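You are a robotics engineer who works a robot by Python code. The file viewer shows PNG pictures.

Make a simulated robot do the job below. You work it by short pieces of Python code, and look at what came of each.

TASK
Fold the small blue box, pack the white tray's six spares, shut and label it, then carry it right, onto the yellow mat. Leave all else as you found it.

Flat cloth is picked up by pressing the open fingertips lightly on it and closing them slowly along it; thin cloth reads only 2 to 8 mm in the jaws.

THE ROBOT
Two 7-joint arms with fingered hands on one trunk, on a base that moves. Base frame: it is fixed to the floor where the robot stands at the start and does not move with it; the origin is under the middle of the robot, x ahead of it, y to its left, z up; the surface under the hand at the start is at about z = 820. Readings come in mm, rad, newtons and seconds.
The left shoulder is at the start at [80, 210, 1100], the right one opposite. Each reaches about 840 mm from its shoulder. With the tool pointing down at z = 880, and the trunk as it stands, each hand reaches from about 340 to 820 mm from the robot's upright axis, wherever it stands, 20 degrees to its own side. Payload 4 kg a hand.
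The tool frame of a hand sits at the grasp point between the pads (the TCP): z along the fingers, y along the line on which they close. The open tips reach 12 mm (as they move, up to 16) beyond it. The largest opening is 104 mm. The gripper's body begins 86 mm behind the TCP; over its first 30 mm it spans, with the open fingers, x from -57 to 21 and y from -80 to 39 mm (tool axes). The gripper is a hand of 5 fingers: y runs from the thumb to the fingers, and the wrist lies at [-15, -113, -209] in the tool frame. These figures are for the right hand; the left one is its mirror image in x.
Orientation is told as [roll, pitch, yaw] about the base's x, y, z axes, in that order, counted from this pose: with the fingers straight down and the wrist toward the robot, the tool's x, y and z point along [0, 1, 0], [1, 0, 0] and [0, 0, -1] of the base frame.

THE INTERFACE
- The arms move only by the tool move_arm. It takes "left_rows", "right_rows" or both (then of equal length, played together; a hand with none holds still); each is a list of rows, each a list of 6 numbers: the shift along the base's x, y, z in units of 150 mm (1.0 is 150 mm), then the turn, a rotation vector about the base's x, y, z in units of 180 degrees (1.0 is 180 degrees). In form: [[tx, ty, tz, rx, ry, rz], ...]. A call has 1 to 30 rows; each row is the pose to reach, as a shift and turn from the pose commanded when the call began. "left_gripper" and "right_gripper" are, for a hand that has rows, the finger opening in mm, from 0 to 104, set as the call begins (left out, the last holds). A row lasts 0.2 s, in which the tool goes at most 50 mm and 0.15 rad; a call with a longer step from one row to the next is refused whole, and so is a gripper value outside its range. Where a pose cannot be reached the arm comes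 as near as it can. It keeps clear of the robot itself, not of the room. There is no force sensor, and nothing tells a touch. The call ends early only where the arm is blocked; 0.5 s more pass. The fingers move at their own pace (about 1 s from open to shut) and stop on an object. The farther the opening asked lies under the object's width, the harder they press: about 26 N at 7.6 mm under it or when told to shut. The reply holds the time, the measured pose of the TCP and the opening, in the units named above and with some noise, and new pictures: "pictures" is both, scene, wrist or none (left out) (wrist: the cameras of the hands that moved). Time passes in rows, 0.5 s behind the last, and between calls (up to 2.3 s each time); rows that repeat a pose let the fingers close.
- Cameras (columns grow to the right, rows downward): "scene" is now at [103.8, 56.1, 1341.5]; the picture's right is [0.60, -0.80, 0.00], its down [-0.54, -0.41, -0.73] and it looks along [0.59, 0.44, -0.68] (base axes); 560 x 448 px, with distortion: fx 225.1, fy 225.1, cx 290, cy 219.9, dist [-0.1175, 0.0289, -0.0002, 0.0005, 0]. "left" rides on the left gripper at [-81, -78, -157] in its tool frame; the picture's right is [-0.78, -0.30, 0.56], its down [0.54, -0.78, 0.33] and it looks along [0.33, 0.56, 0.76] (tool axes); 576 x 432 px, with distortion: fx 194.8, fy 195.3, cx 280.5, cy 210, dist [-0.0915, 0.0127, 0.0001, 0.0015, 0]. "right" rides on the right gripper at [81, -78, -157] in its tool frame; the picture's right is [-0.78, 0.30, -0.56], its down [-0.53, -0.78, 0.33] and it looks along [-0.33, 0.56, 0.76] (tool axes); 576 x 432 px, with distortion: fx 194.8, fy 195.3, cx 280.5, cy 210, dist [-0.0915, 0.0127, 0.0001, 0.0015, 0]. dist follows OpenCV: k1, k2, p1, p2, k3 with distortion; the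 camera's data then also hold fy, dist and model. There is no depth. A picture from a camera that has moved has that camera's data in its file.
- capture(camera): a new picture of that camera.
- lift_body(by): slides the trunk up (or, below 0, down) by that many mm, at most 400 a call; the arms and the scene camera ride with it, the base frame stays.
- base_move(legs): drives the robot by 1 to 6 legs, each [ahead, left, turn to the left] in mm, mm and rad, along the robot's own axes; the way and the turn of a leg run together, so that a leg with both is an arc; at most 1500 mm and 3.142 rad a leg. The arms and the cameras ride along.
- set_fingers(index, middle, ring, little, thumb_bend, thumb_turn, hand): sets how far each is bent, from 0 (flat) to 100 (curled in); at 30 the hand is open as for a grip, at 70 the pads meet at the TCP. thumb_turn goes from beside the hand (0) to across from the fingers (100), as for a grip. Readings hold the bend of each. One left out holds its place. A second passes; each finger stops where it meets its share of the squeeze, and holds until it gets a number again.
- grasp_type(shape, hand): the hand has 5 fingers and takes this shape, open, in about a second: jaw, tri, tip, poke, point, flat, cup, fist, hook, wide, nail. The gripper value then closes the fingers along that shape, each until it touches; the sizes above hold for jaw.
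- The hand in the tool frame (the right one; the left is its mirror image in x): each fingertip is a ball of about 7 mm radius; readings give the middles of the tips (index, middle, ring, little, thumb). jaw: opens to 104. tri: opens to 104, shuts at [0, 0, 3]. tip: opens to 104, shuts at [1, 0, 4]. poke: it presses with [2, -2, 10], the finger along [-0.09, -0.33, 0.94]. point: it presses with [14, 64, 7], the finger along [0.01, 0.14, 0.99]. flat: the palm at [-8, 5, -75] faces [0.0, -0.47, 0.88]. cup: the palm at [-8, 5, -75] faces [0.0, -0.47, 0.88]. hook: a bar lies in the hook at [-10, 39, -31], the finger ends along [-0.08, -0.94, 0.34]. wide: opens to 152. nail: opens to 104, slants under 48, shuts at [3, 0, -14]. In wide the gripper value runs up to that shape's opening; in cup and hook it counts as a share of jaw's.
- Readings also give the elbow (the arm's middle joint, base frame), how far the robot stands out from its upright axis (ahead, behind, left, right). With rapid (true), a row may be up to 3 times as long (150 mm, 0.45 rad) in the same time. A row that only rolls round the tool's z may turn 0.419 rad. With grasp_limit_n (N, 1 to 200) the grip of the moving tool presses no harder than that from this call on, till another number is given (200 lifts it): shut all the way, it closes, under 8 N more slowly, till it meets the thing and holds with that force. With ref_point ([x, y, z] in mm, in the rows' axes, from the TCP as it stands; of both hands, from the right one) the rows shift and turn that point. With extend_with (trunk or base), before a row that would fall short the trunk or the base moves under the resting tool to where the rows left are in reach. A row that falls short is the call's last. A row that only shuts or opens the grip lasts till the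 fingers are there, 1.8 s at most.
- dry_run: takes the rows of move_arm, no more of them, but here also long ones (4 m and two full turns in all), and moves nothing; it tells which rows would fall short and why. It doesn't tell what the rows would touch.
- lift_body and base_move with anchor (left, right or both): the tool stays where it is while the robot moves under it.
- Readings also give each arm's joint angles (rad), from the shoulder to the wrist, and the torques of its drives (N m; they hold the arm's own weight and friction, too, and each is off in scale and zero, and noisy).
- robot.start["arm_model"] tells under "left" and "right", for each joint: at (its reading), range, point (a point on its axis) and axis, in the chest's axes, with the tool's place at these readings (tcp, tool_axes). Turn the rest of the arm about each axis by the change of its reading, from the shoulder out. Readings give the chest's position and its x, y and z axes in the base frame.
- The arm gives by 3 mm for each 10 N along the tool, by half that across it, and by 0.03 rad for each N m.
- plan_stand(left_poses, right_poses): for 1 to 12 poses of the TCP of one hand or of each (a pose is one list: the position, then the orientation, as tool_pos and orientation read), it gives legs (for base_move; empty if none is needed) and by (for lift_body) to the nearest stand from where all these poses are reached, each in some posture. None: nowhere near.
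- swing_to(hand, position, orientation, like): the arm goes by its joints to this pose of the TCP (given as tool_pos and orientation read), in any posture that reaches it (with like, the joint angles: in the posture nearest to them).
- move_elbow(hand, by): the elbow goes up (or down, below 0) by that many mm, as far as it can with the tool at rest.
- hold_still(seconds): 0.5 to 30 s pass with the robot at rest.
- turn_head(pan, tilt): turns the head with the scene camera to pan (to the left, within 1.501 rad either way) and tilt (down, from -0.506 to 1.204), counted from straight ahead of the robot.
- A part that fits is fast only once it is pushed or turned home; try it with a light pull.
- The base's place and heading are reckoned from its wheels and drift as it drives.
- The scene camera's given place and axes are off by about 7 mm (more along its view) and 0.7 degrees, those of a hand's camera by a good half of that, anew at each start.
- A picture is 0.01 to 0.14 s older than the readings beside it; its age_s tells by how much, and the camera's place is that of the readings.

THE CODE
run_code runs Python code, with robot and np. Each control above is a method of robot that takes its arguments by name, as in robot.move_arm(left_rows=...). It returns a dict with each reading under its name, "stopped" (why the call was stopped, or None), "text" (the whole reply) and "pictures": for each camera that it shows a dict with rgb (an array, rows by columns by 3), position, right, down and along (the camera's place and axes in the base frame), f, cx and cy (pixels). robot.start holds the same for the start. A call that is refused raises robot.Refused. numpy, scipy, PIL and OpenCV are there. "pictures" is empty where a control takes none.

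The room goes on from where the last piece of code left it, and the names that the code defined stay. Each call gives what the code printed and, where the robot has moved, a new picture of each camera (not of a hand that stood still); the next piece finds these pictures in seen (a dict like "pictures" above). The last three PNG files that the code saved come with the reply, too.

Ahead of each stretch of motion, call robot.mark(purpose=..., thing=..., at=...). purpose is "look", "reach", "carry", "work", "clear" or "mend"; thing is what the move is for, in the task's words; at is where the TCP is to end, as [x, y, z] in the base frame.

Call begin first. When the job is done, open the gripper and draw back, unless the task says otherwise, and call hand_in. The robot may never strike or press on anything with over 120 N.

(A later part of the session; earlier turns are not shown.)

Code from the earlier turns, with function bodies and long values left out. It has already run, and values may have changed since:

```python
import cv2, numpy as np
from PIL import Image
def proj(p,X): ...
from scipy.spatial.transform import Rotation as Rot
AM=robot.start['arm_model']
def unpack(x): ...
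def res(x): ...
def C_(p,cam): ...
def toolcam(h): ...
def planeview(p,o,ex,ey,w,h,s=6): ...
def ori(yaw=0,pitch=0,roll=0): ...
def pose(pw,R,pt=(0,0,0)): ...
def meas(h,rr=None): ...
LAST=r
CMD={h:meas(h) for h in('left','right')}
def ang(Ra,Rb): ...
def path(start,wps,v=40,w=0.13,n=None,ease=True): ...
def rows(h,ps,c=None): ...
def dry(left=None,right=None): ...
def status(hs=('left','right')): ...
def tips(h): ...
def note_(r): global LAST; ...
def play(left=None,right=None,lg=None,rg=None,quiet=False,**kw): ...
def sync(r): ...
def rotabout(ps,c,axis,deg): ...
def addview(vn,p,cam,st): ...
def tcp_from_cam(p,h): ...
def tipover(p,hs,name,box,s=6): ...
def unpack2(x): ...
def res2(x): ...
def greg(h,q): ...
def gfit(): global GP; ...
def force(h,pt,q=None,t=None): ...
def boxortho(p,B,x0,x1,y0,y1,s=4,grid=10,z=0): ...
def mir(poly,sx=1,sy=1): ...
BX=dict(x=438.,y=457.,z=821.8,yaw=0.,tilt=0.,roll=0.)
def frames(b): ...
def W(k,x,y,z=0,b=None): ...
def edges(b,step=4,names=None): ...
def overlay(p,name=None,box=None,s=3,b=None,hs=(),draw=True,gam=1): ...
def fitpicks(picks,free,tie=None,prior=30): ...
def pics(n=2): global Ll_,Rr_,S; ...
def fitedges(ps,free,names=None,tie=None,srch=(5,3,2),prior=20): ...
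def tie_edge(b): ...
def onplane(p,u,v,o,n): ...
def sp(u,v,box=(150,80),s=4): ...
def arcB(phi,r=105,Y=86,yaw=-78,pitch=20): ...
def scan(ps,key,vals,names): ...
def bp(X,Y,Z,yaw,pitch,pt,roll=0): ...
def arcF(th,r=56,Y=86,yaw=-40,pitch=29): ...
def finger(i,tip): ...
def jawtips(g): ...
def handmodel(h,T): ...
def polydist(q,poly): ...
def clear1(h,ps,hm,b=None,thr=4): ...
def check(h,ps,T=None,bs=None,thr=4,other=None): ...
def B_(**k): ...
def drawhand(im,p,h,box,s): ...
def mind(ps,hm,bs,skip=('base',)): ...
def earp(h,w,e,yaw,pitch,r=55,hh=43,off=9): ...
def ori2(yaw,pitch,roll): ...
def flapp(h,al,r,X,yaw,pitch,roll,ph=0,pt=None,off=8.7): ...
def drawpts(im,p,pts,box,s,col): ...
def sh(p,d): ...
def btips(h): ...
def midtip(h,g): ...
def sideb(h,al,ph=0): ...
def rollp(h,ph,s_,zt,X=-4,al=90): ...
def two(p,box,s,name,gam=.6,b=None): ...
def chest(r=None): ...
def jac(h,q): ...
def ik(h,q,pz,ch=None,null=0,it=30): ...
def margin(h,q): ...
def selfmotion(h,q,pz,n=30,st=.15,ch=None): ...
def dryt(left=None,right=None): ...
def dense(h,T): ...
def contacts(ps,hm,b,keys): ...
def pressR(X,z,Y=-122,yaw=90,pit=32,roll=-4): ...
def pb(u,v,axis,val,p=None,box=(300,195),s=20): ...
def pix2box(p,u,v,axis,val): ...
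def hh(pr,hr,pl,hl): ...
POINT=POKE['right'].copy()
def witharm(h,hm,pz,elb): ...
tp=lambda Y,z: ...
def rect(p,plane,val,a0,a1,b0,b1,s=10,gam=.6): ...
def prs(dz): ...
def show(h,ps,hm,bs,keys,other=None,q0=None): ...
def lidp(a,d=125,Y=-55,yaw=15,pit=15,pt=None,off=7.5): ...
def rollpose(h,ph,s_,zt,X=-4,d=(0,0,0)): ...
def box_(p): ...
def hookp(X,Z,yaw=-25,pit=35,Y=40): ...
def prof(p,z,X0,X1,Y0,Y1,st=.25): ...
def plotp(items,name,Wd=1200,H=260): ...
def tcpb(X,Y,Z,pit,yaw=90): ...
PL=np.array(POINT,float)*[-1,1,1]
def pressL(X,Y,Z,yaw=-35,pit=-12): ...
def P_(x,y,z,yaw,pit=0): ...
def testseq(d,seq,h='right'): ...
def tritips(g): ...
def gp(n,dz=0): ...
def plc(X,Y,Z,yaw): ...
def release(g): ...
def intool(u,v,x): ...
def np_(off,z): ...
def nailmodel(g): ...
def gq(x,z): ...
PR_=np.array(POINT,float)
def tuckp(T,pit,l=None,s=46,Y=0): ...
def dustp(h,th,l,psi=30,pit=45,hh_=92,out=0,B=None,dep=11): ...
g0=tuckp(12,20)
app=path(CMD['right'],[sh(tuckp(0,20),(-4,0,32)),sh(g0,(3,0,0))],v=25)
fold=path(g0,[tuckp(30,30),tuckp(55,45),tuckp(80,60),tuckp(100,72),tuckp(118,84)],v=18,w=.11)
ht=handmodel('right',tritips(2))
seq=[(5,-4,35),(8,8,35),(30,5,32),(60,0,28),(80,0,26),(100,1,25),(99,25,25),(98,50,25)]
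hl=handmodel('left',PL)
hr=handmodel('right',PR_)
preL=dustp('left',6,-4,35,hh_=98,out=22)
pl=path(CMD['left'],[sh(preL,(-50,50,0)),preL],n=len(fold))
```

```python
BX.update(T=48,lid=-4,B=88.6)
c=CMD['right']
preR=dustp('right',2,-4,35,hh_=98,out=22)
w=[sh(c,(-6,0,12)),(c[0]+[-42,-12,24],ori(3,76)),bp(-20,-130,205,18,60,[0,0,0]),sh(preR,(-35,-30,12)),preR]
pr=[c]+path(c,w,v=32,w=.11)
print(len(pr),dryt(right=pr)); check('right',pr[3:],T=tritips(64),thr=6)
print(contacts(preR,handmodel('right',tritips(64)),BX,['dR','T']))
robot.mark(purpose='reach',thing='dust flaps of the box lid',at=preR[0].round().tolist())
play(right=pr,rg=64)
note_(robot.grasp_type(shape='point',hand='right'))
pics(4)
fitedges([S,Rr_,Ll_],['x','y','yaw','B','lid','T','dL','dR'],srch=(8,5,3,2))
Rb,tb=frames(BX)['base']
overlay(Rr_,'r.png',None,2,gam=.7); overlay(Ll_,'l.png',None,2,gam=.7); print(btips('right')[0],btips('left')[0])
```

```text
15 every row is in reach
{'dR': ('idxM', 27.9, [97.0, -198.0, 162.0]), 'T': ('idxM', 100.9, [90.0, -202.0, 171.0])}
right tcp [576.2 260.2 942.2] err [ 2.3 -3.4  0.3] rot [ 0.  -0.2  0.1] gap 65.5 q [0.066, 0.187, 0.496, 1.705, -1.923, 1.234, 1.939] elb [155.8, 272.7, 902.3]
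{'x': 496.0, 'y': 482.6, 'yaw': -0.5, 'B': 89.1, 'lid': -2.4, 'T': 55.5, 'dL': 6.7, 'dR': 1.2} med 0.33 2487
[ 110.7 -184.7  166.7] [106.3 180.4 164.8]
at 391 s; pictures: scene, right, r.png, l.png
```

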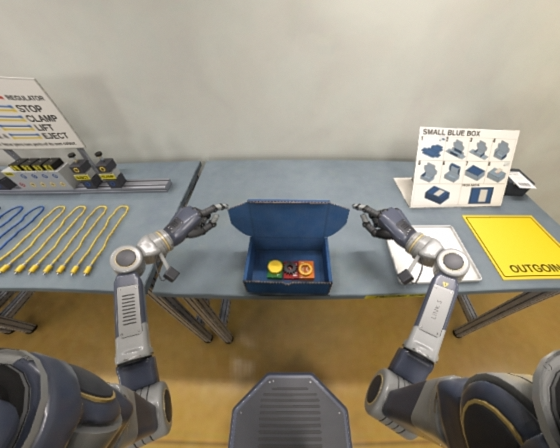

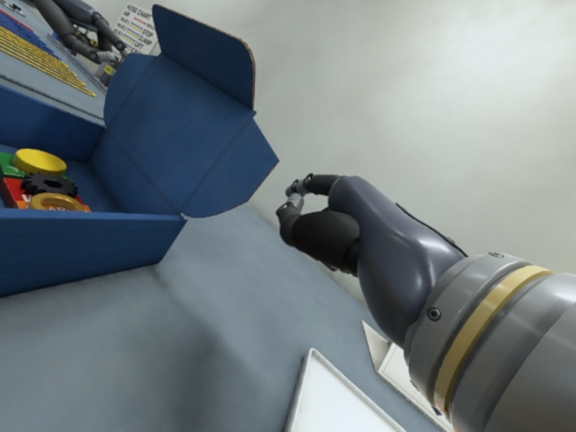

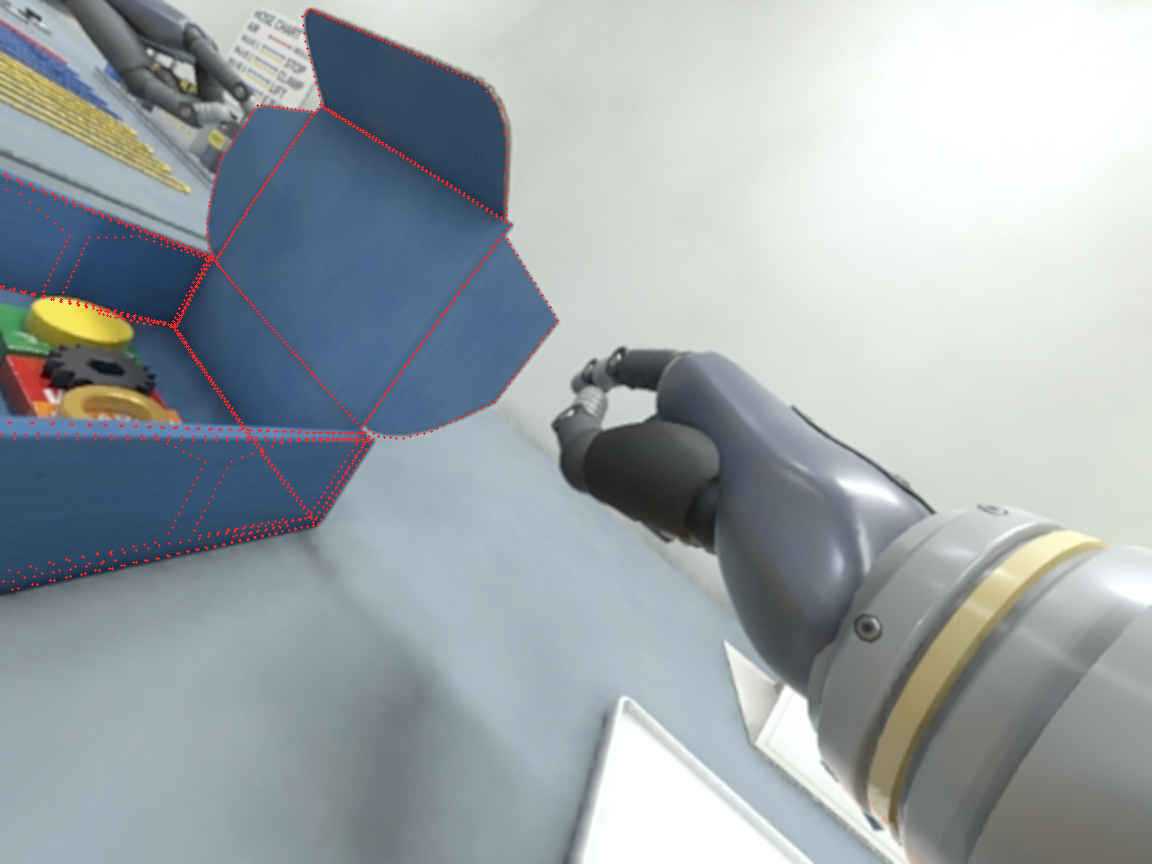

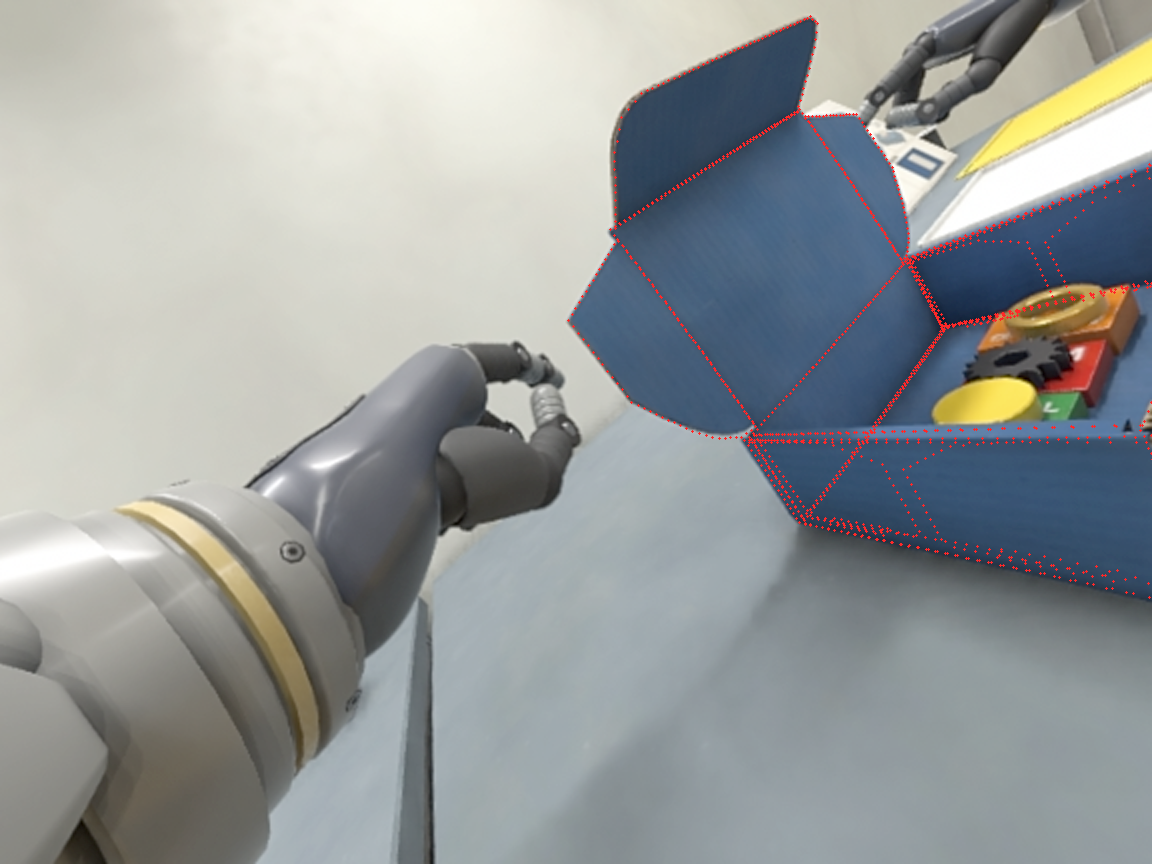

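```python
print(AM['right']['range'])
print(LAST['right_fingertips'],LAST['left_fingertips'])
def both(seq,hh_=98,pit=45): return [dustp('left',*x,hh_=hh_,pit=pit) for x in seq],[dustp('right',*x,hh_=hh_,pit=pit) for x in seq]
seq=[(5,-2,35),(8,8,35),(30,5,32),(60,0,28),(80,0,26),(100,1,25),(99,25,25),(98,50,25)]
a,c_=both(seq); print(dryt(left=a,right=c_))
q=np.array(LAST['right_joint angles'])
for p in c_:
    q,e=ik('right',q,p); print(q.round(2),margin('right',q).min().round(2))
```

```text
[[-1.8675, 1.8675], [-1.15192, 2.16421], [-2.56563, 2.56563], [0.03491, 2.56563], [-2.86234, 2.86234], [-2.00713, 2.00713], [-3.00197, 3.00197]]
[[14.2, 64.3, -1.2], [-10.6, -8.1, -52.4], [-24.8, -10.9, -58.9], [-38.2, -9.7, -61.2], [17.8, 33.5, -27.8]] [[-14.3, 62.6, -0.7], [9.1, -6.9, -59.0], [24.0, -10.3, -61.9], [36.6, -10.2, -67.2], [-16.6, 31.3, -27.6]]
every row is in reach
[ 0.02  0.1   0.47  1.8  -1.92  1.18  1.97] 0.77
[ 0.02  0.03  0.48  1.85 -1.88  1.18  1.97] 0.71
[-0.01 -0.09  0.46  1.95 -1.87  1.06  2.  ] 0.62
[-0.07 -0.23  0.37  2.06 -1.94  0.84  2.08] 0.51
[-0.09 -0.31  0.29  2.11 -2.02  0.71  2.14] 0.45
[-0.11 -0.35  0.2   2.14 -2.11  0.61  2.2 ] 0.43
[-0.16 -0.53  0.22  2.13 -1.84  0.48  1.92] 0.44
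[-0.19 -0.63  0.21  2.03 -1.43  0.41  1.48] 0.52
at 391 s; pictures: scene
```

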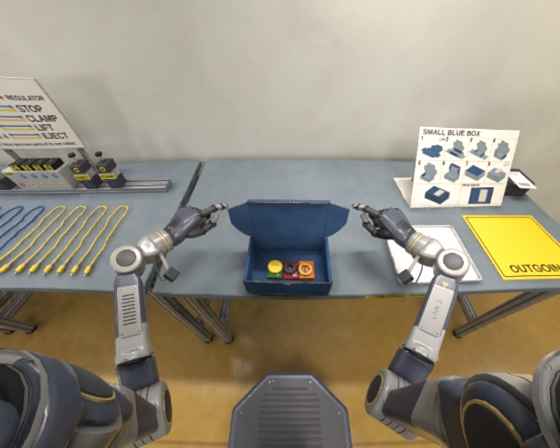

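```python
def dp(h,th,l,psi,pit=45,hh_=98): return dustp(h,th,l,psi,pit,hh_,dep=14)
wl=[dp('left',6.7,-2.4,35),dp('left',11,7,35),dp('left',22,6,33),dp('left',36,4,31)]
wr=[dp('right',1.5,-2.4,35),dp('right',8,7,35),dp('right',22,6,33),dp('right',36,4,31)]
N=9
pl=path(CMD['left'],wl,n=N); pr=path(CMD['right'],wr,n=N)
print([ (box_(a[0]+a[1]@PL[0])[:2].tolist(),box_(b[0]+b[1]@PR_[0])[:2].tolist()) for a,b in zip(pl,pr)])
robot.mark(purpose='work',thing='dust flaps of the box lid',at=dp('right',100,1,25)[0].round().tolist())
play(left=pl,right=pr,grasp_limit_n=200)
pics(4); BX.update(dL=35,dR=35,lid=4)
fitedges([S,Rr_,Ll_],['x','y','yaw','B','lid','T','dL','dR'],srch=(10,6,3,2))
Rb,tb=frames(BX)['base']
overlay(Rr_,'r.png',(0,0,400,300),3,gam=.7); overlay(Ll_,'l.png',(176,0,576,300),3,gam=.7); two(S,(190,170,390,310),3,'s.png')
print(btips('right')[0],btips('left')[0],force('right',PR_[0]),force('left',PL[0]))
```

```text
[([102.5, 173.6], [106.4, -174.2]), ([98.2, 166.7], [102.0, -166.5]), ([92.6, 162.2], [96.1, -162.1]), ([85.3, 161.4], [88.1, -161.8]), ([76.2, 161.2], [78.1, -161.6]), ([67.7, 160.8], [69.2, -161.1]), ([61.0, 158.5], [61.7, -158.7]), ([55.6, 155.4], [55.9, -155.6]), ([51.5, 151.9], [51.5, -151.9])]
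left tcp [518.3 668.4 941.6] err [ 0.5 -0.5  1.5] rot [-0.2 -0.   0.7] gap 96.4 q [1.251, -0.096, -0.721, 1.937, 1.216, -1.166, -1.18] elb [90.9, 649.6, 902.6]
right tcp [516.7 290.6 941.6] err [ 2.3 -5.4  1.5] rot [ 0.6  0.  -0.7] gap 95.9 q [0.0, -0.12, 0.435, 1.967, -1.871, 1.016, 2.011] elb [64.9, 273.8, 902.1]
{'x': 496.3, 'y': 483.2, 'yaw': -0.5, 'B': 90.4, 'lid': 3.6, 'T': 54.3, 'dL': 35.0, 'dR': 26.1} med 0.37 2972
[  54.2 -160.8  162.4] [ 52.6 151.5 163.8] (array([ 2.5, -5.1, -0.3]), array([ 1.22,  0.34, -0.68, -0.89,  0.16,  0.08, -0.11])) (array([0.2, 4.5, 1.6]), array([-0.21, -0.78,  0.61, -0.47,  0.1 ,  0.02,  0.08]))
at 394 s; pictures: scene, right, left, r.png, l.png, s.png
```

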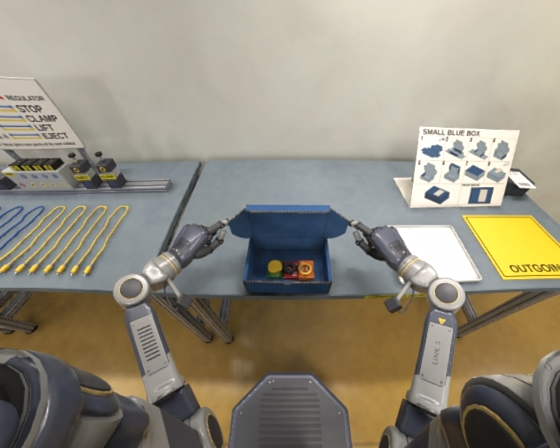

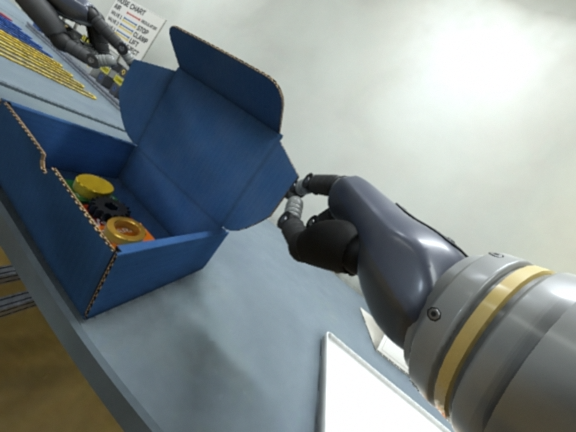

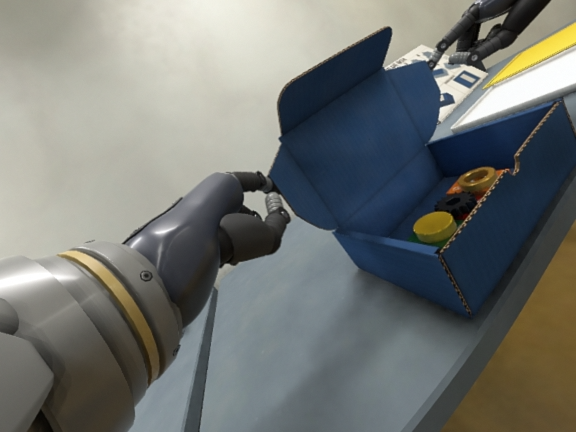

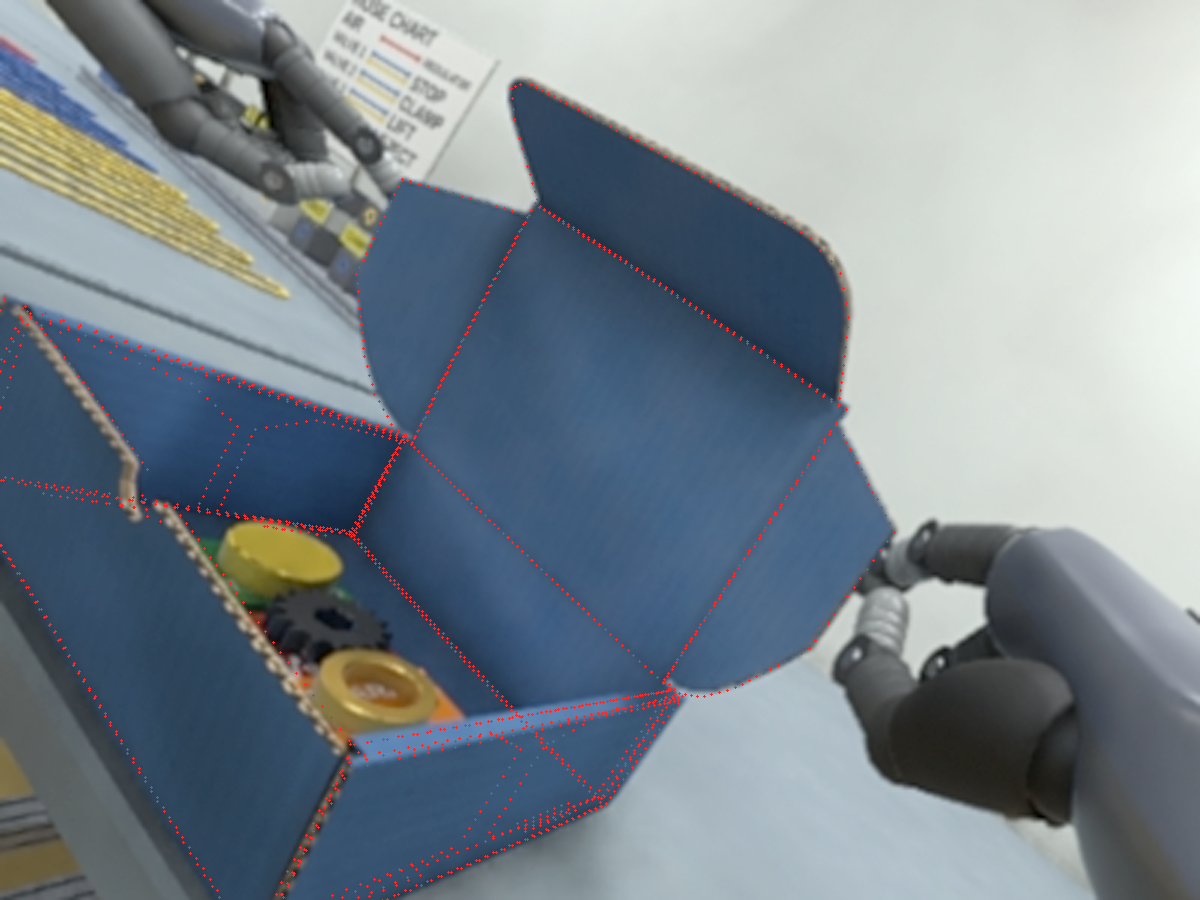

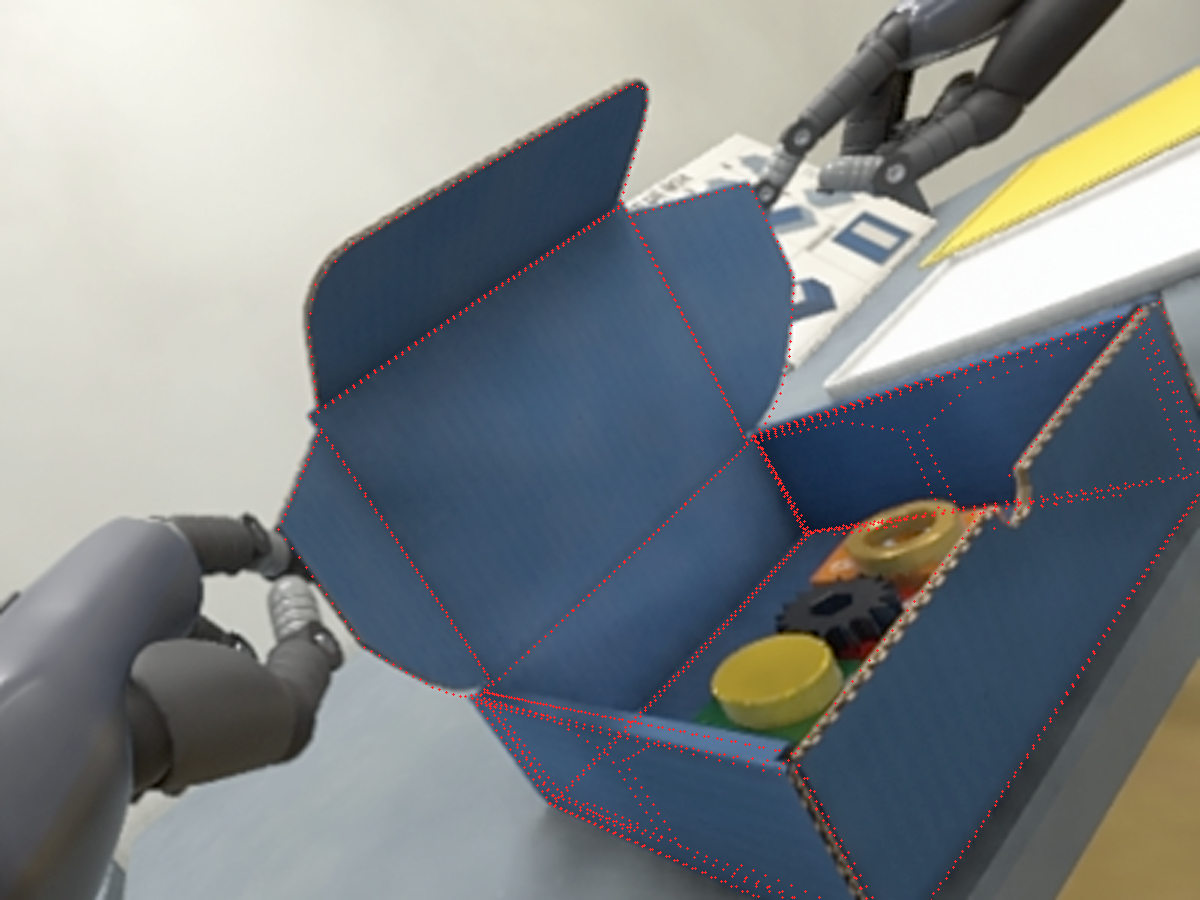

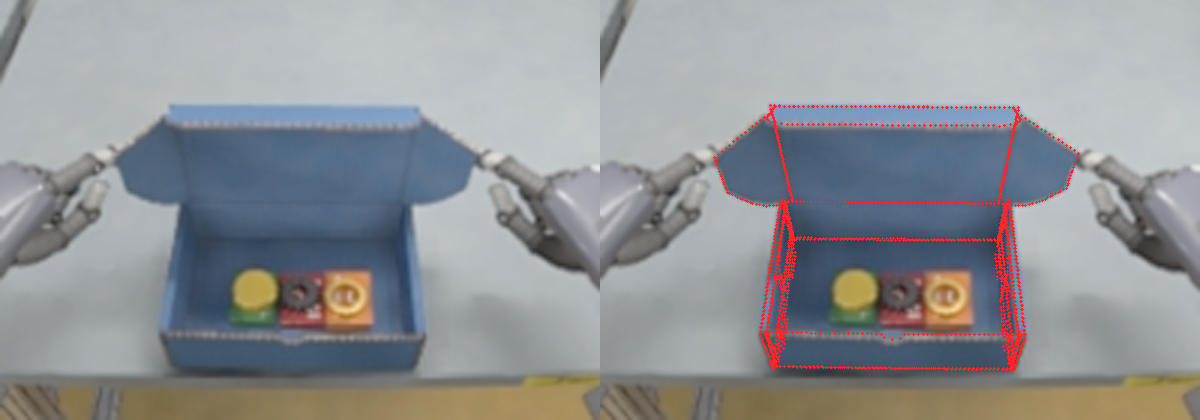

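```python
OFF={'left':np.array([-0.5,-1,0.]),'right':np.array([-2,7.5,0.])}; DEP={'left':15,'right':12}
def dp(h,th,l,psi,pit=45,hh_=98): return sh(dustp(h,th,l,psi,pit,hh_,dep=DEP[h],B=90),OFF[h])
sq=[(48,2,29),(62,0,27),(80,0,26),(98,1,25)]
pl=path(CMD['left'],[dp('left',*x) for x in sq],n=7); pr=path(CMD['right'],[dp('right',*x) for x in sq],n=7)
print(dryt(left=pl,right=pr))
play(left=pl,right=pr)
pics(4); BX.update(dL=97,dR=97,lid=1)
fitedges([S,Rr_,Ll_],['x','y','yaw','B','lid','T','dL','dR'],srch=(10,6,3,2))
Rb,tb=frames(BX)['base']
overlay(Rr_,'r.png',(0,0,400,300),3,gam=.7); overlay(Ll_,'l.png',(176,0,576,300),3,gam=.7); two(S,(190,170,390,310),3,'s.png')
print(btips('right')[0],btips('left')[0],force('right',PR_[0]),force('left',PL[0]))
```

```text
every row is in reach
left tcp [491.8 620.3 941.2] err [ 1.6  0.7 -0.2] rot [-0.2  0.1  0.4] gap 96.4 q [1.206, -0.438, -0.707, 2.112, 1.026, -1.093, -1.278] elb [54.6, 562.3, 934.9]
right tcp [483.4 352.5 942.7] err [ 0.1 -1.3  1.3] rot [ 0.3 -0.1 -0.4] gap 0.1 q [-0.108, -0.372, 0.188, 2.147, -2.112, 0.583, 2.204] elb [-7.9, 255.8, 927.2]
{'x': 496.4, 'y': 483.5, 'yaw': -0.1, 'B': 89.7, 'lid': 1.4, 'T': 56.0, 'dL': 103.4, 'dR': 105.8} med 0.48 3140
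[ 22.9 -99.8 166.6] [ 29.7 106.4 163.7] (array([ 3.7, -0.9, -0. ]), array([ 0.07, -0.53, -0.79,  0.05, -0.04, -0.18, -0.08])) (array([3.4, 2.1, 1.1]), array([ 0.04,  0.2 ,  0.33, -0.58,  0.12, -0.04,  0.13]))
at 396 s; pictures: scene, right, left, r.png, l.png, s.png
```

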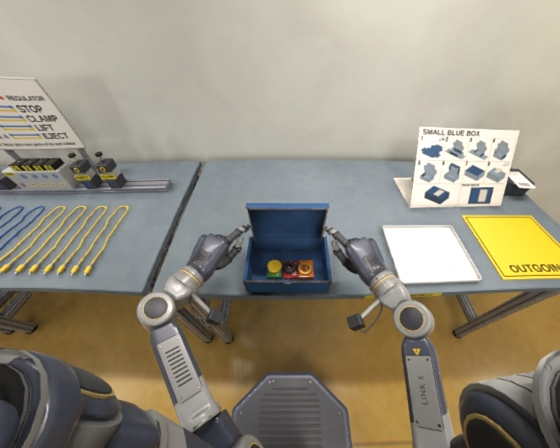

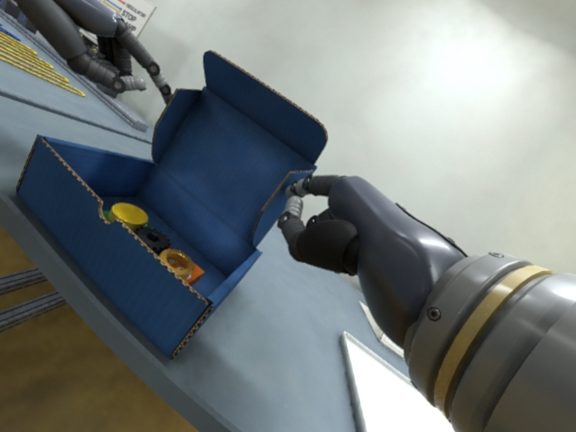

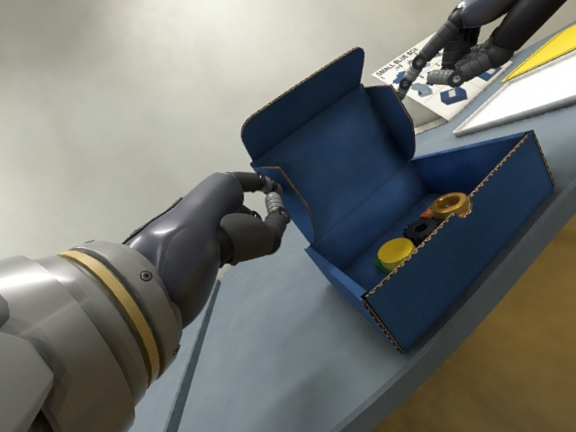

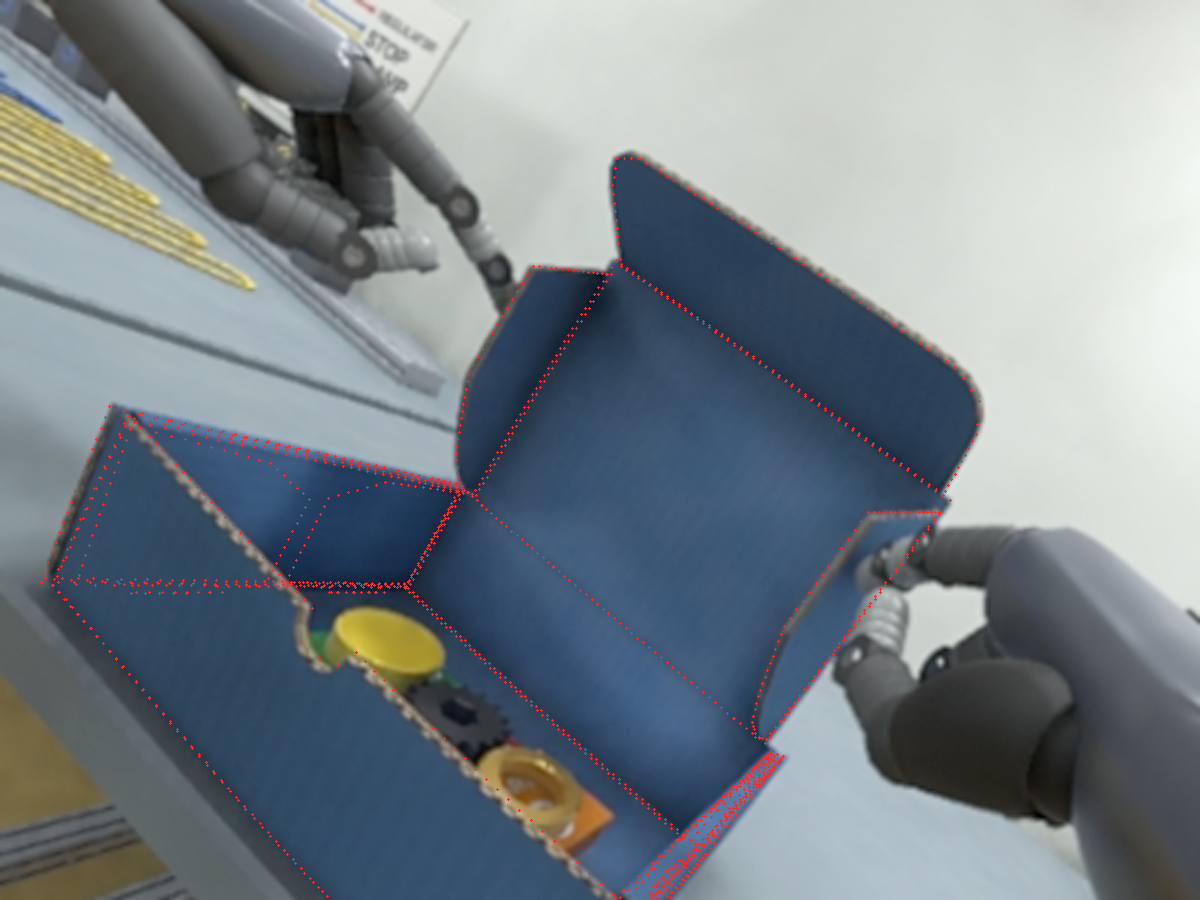

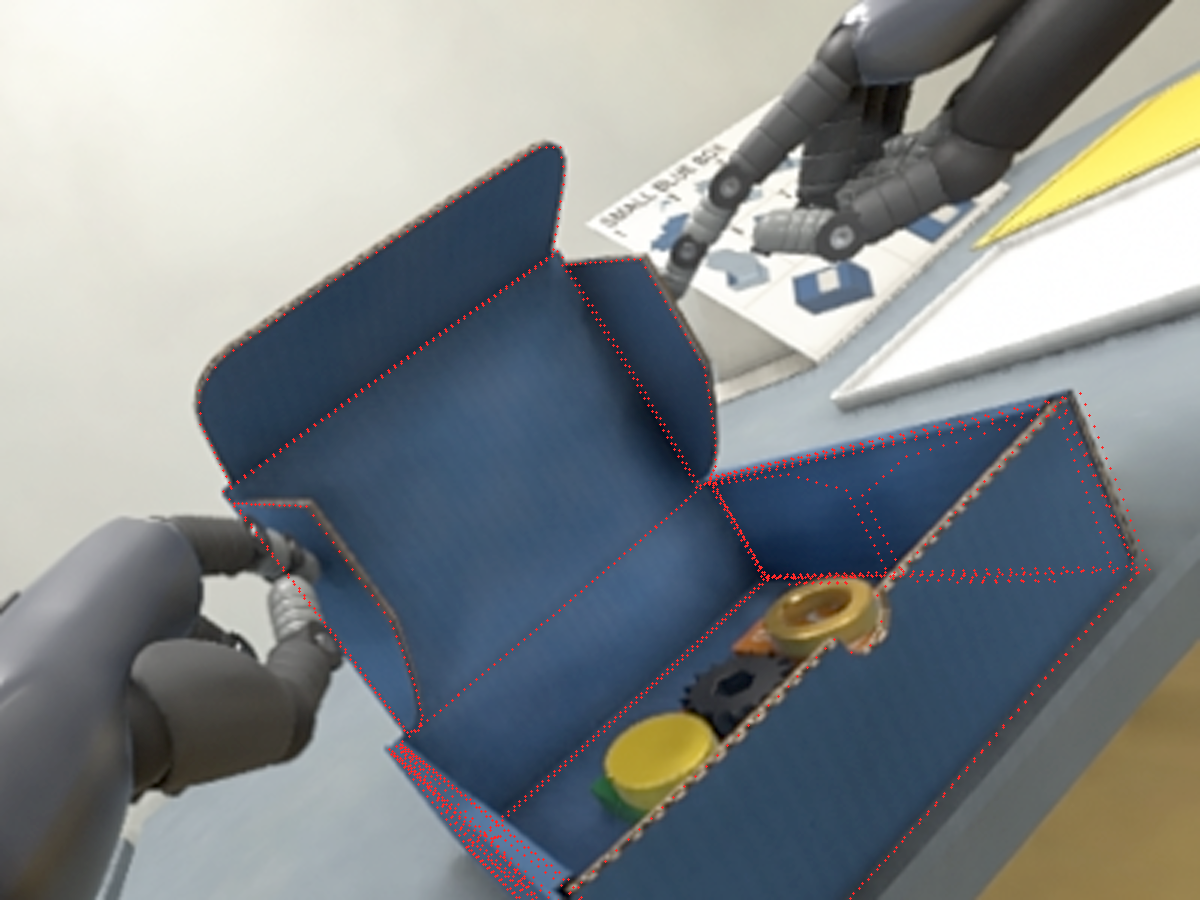

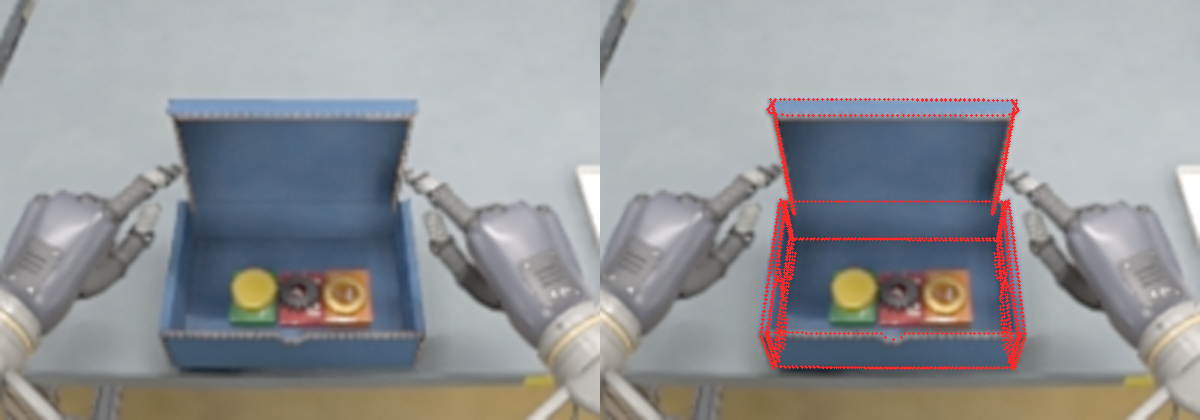

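```python
HG=W('base',74.3,0,67.2); AX=Rb[:,1]
C0={h:CMD[h] for h in CMD}; PT={'left':PL[0],'right':PR_[0]}
def hinge(h,da,c=None):
    c=c or C0[h]; t=c[0]+c[1]@PT[h]; t2=HG+Rot.from_rotvec(-AX*np.radians(da)).apply(t-HG); return (c[0]+t2-t,c[1])
an=[4,9,15,21,27,31]
pl=[hinge('left',a) for a in an]; pr=[hinge('right',a) for a in an]
print(dryt(left=pl+[hinge('left',49)],right=pr+[hinge('right',49)]))
robot.mark(purpose='work',thing='box lid',at=hinge('right',49)[0].round().tolist())
play(left=pl,right=pr)
pics(4); BX.update(lid=31)
fitedges([S,Rr_,Ll_],['x','y','yaw','B','lid','T','dL','dR'],srch=(10,6,3,2))
Rb,tb=frames(BX)['base']
overlay(Rr_,'r.png',(0,0,400,340),3,gam=.7); overlay(Ll_,'l.png',(176,0,576,340),3,gam=.7)
print(btips('right')[0],btips('left')[0],force('right',PR_[0]),force('left',PL[0]))
```

```text
every row is in reach
left tcp [447.7 617.8 902.8] err [ 1.  -1.9 -0.9] rot [-0.1 -0.  -0.1] gap 0.1 q [1.232, -0.642, -0.494, 2.086, 1.157, -1.25, -1.592] elb [41.7, 507.0, 970.4]
right tcp [441.6 353.3 901.2] err [ 0.9 -0.6  0.6] rot [ 0.1  0.  -0.1] gap 0.1 q [-0.166, -0.586, 0.187, 2.1, -1.693, 0.422, 1.758] elb [-60.8, 239.4, 961.6]
{'x': 495.4, 'y': 481.6, 'yaw': -0.3, 'B': 85.3, 'lid': 33.9, 'T': 63.1, 'dL': 93.6, 'dR': 100.6} med 0.5 2594
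[-18.8 -97.3 124.3] [-15.1 104.7 125.1] (array([ 2.4,  0.9, -0.5]), array([ 0.17, -0.02, -0.14, -0.21,  0.11, -0.  , -0.09])) (array([ 0.7, -0.1,  1.2]), array([-0.52, -0.26,  0.65, -0.64,  0.15,  0.05,  0.09]))
at 398 s; pictures: scene, right, left, r.png, l.png
```

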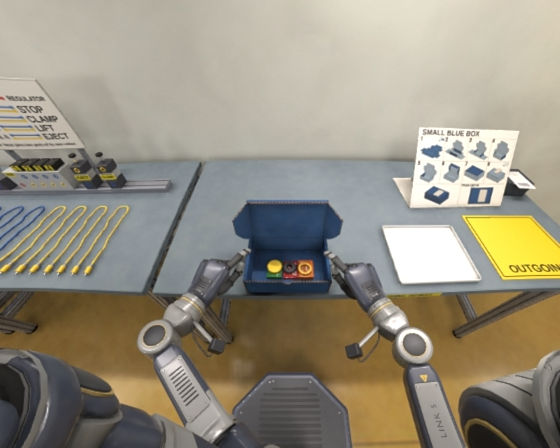

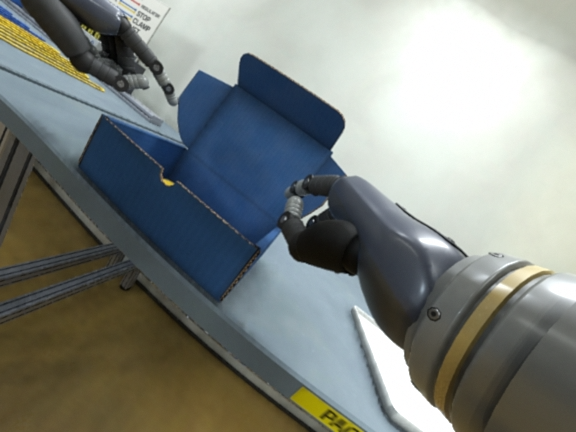

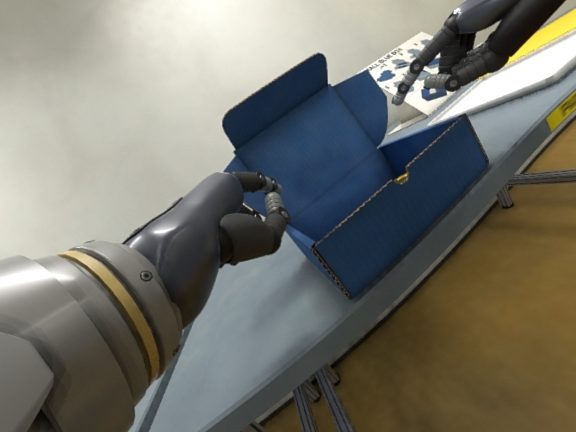

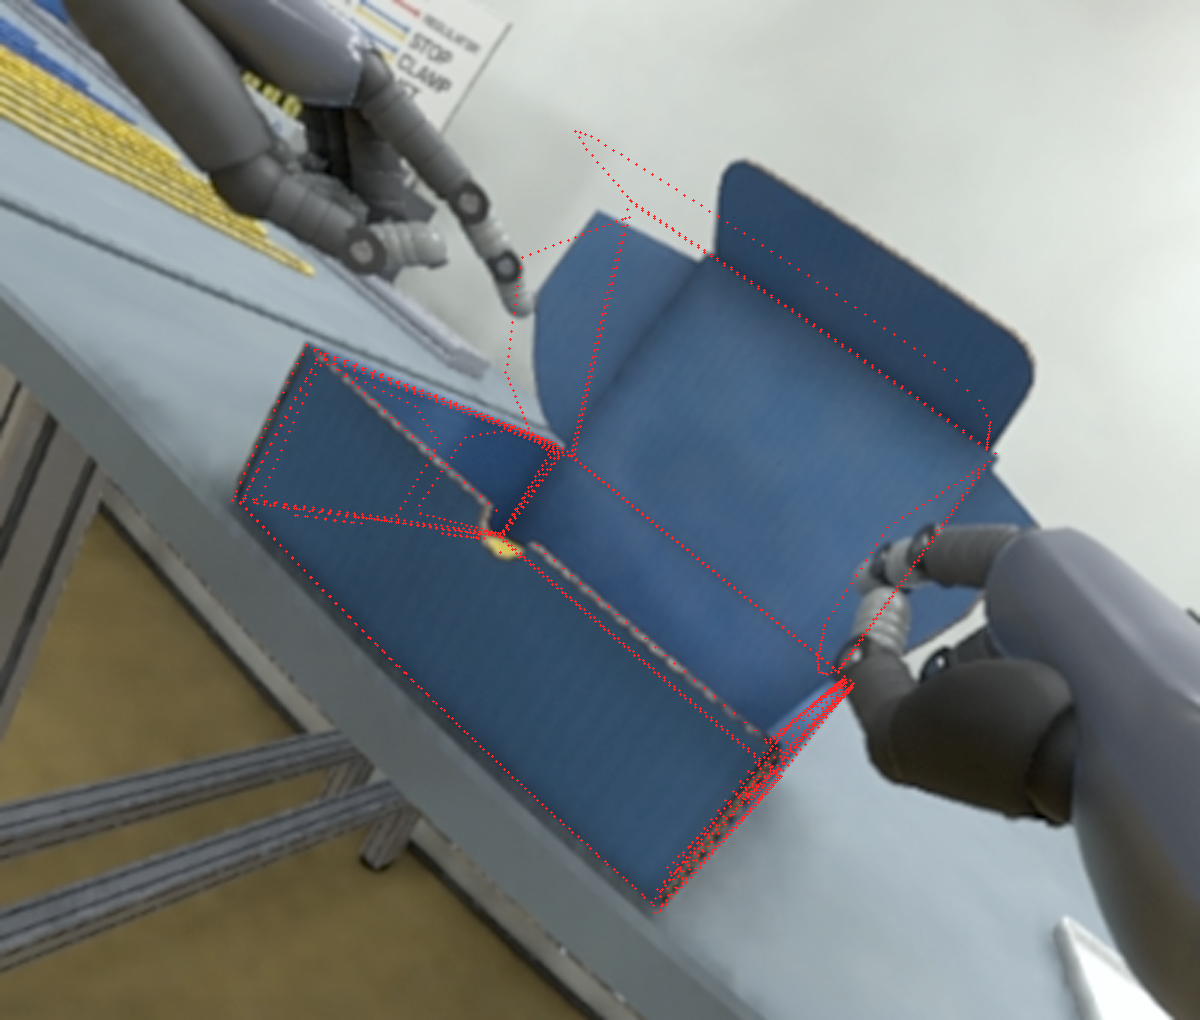

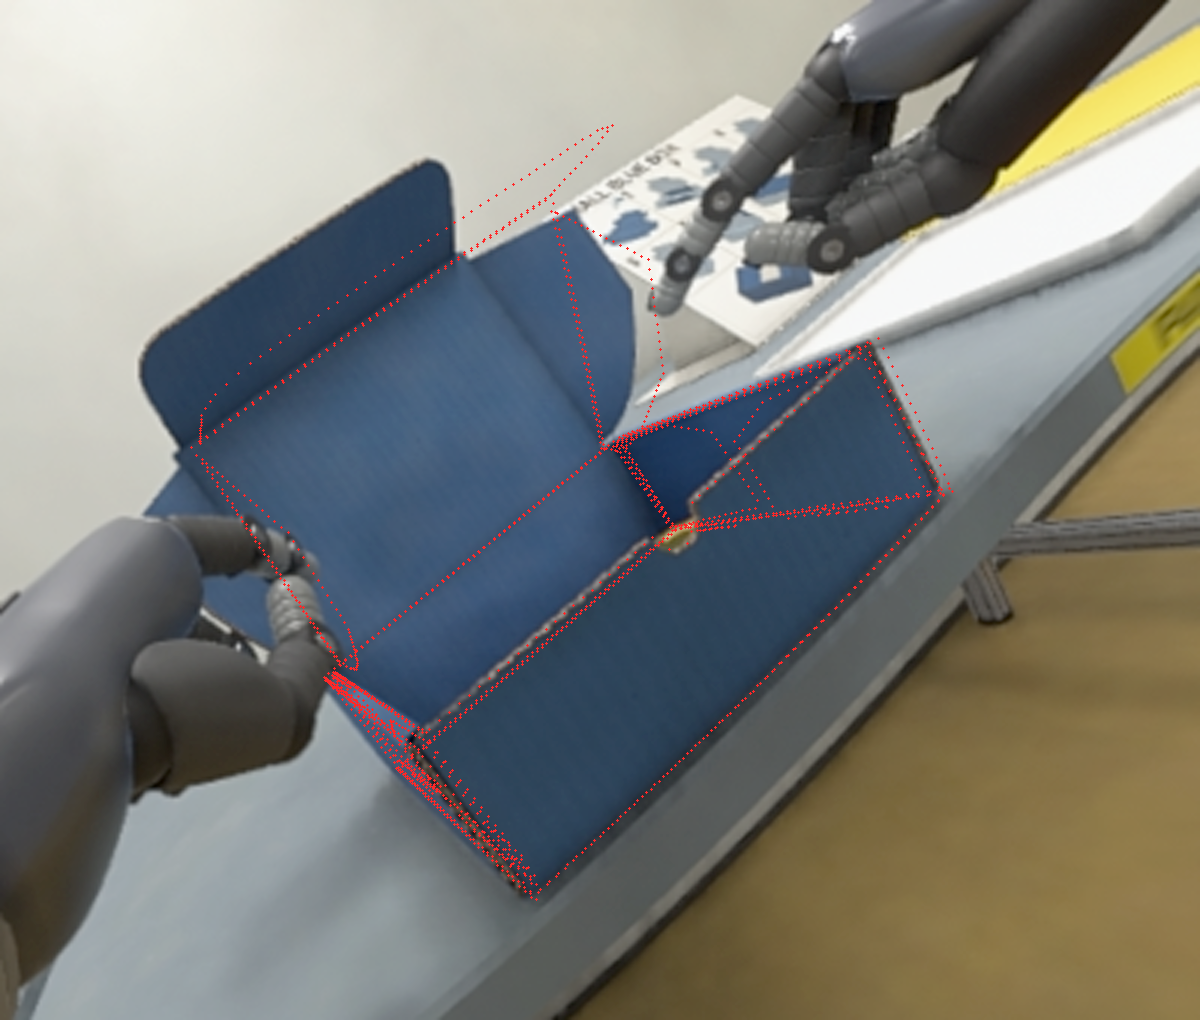

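```python
pics(5)
BX.update(x=496.4,y=483.5,yaw=-0.1,B=89.7,lid=0,T=56,dL=48,dR=48)
fitedges([S,Rr_,Ll_],['x','y','yaw','B','lid','T','dL','dR'],srch=(10,6,3,2))
Rb,tb=frames(BX)['base']
def drawhand(p,h,hm,box,s,name=None,ps=None):
    im=overlay(p,None,box,s,draw=False,gam=.6); ps=ps or meas(h); nm,P0,rad=hm; Wp=P0@ps[1].T+ps[0]
    for n,w,r in zip(nm,Wp,rad):
        if n in('palm','cuff','wrist','cam','stalk'): continue
        uv=(proj(p,w)-box[:2]+.5)*s; rr=r*p['f']/((w-p['position'])@p['along'])*s
        cv2.circle(im,(int(uv[0]),int(uv[1])),int(rr),(255,255,0) if n[:2]!='th' else (255,0,0),1)
    if name: Image.fromarray(im).save(name)
    return im
hl=handmodel('left',LAST['left_fingertips']); hr=handmodel('right',LAST['right_fingertips'])
drawhand(Rr_,'left',hl,(40,0,200,120),6,'a.png'); drawhand(Ll_,'right',hr,(376,0,536,120),6,'b.png'); two(S,(190,170,390,310),3,'s.png')
print(LAST['right_fingertips'])
for i in range(4): print(np.round(finger(i,np.array(LAST['right_fingertips'][i])),0).tolist())
```

```text
{'x': 494.9, 'y': 483.0, 'yaw': 0.5, 'B': 86.8, 'lid': 1.0, 'T': 55.4, 'dL': 52.5, 'dR': 52.4} med 0.47 2885
[[14.2, 63.0, -0.5], [-10.4, -6.8, -56.9], [-25.5, -9.1, -62.9], [-37.3, -9.2, -66.7], [17.9, 31.2, -27.8]]
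[[7.0, 25.0, -72.0], [11.0, 56.0, -42.0], [13.0, 64.0, -19.0], [14.0, 63.0, -0.0]]
[[-11.0, 25.0, -73.0], [-11.0, 17.0, -26.0], [-11.0, -8.0, -36.0], [-10.0, -7.0, -57.0]]
[[-27.0, 21.0, -73.0], [-26.0, 7.0, -31.0], [-26.0, -14.0, -44.0], [-26.0, -9.0, -63.0]]
[[-42.0, 13.0, -69.0], [-40.0, -6.0, -39.0], [-38.0, -18.0, -54.0], [-37.0, -9.0, -67.0]]
at 398 s; pictures: a.png, b.png, s.png
```

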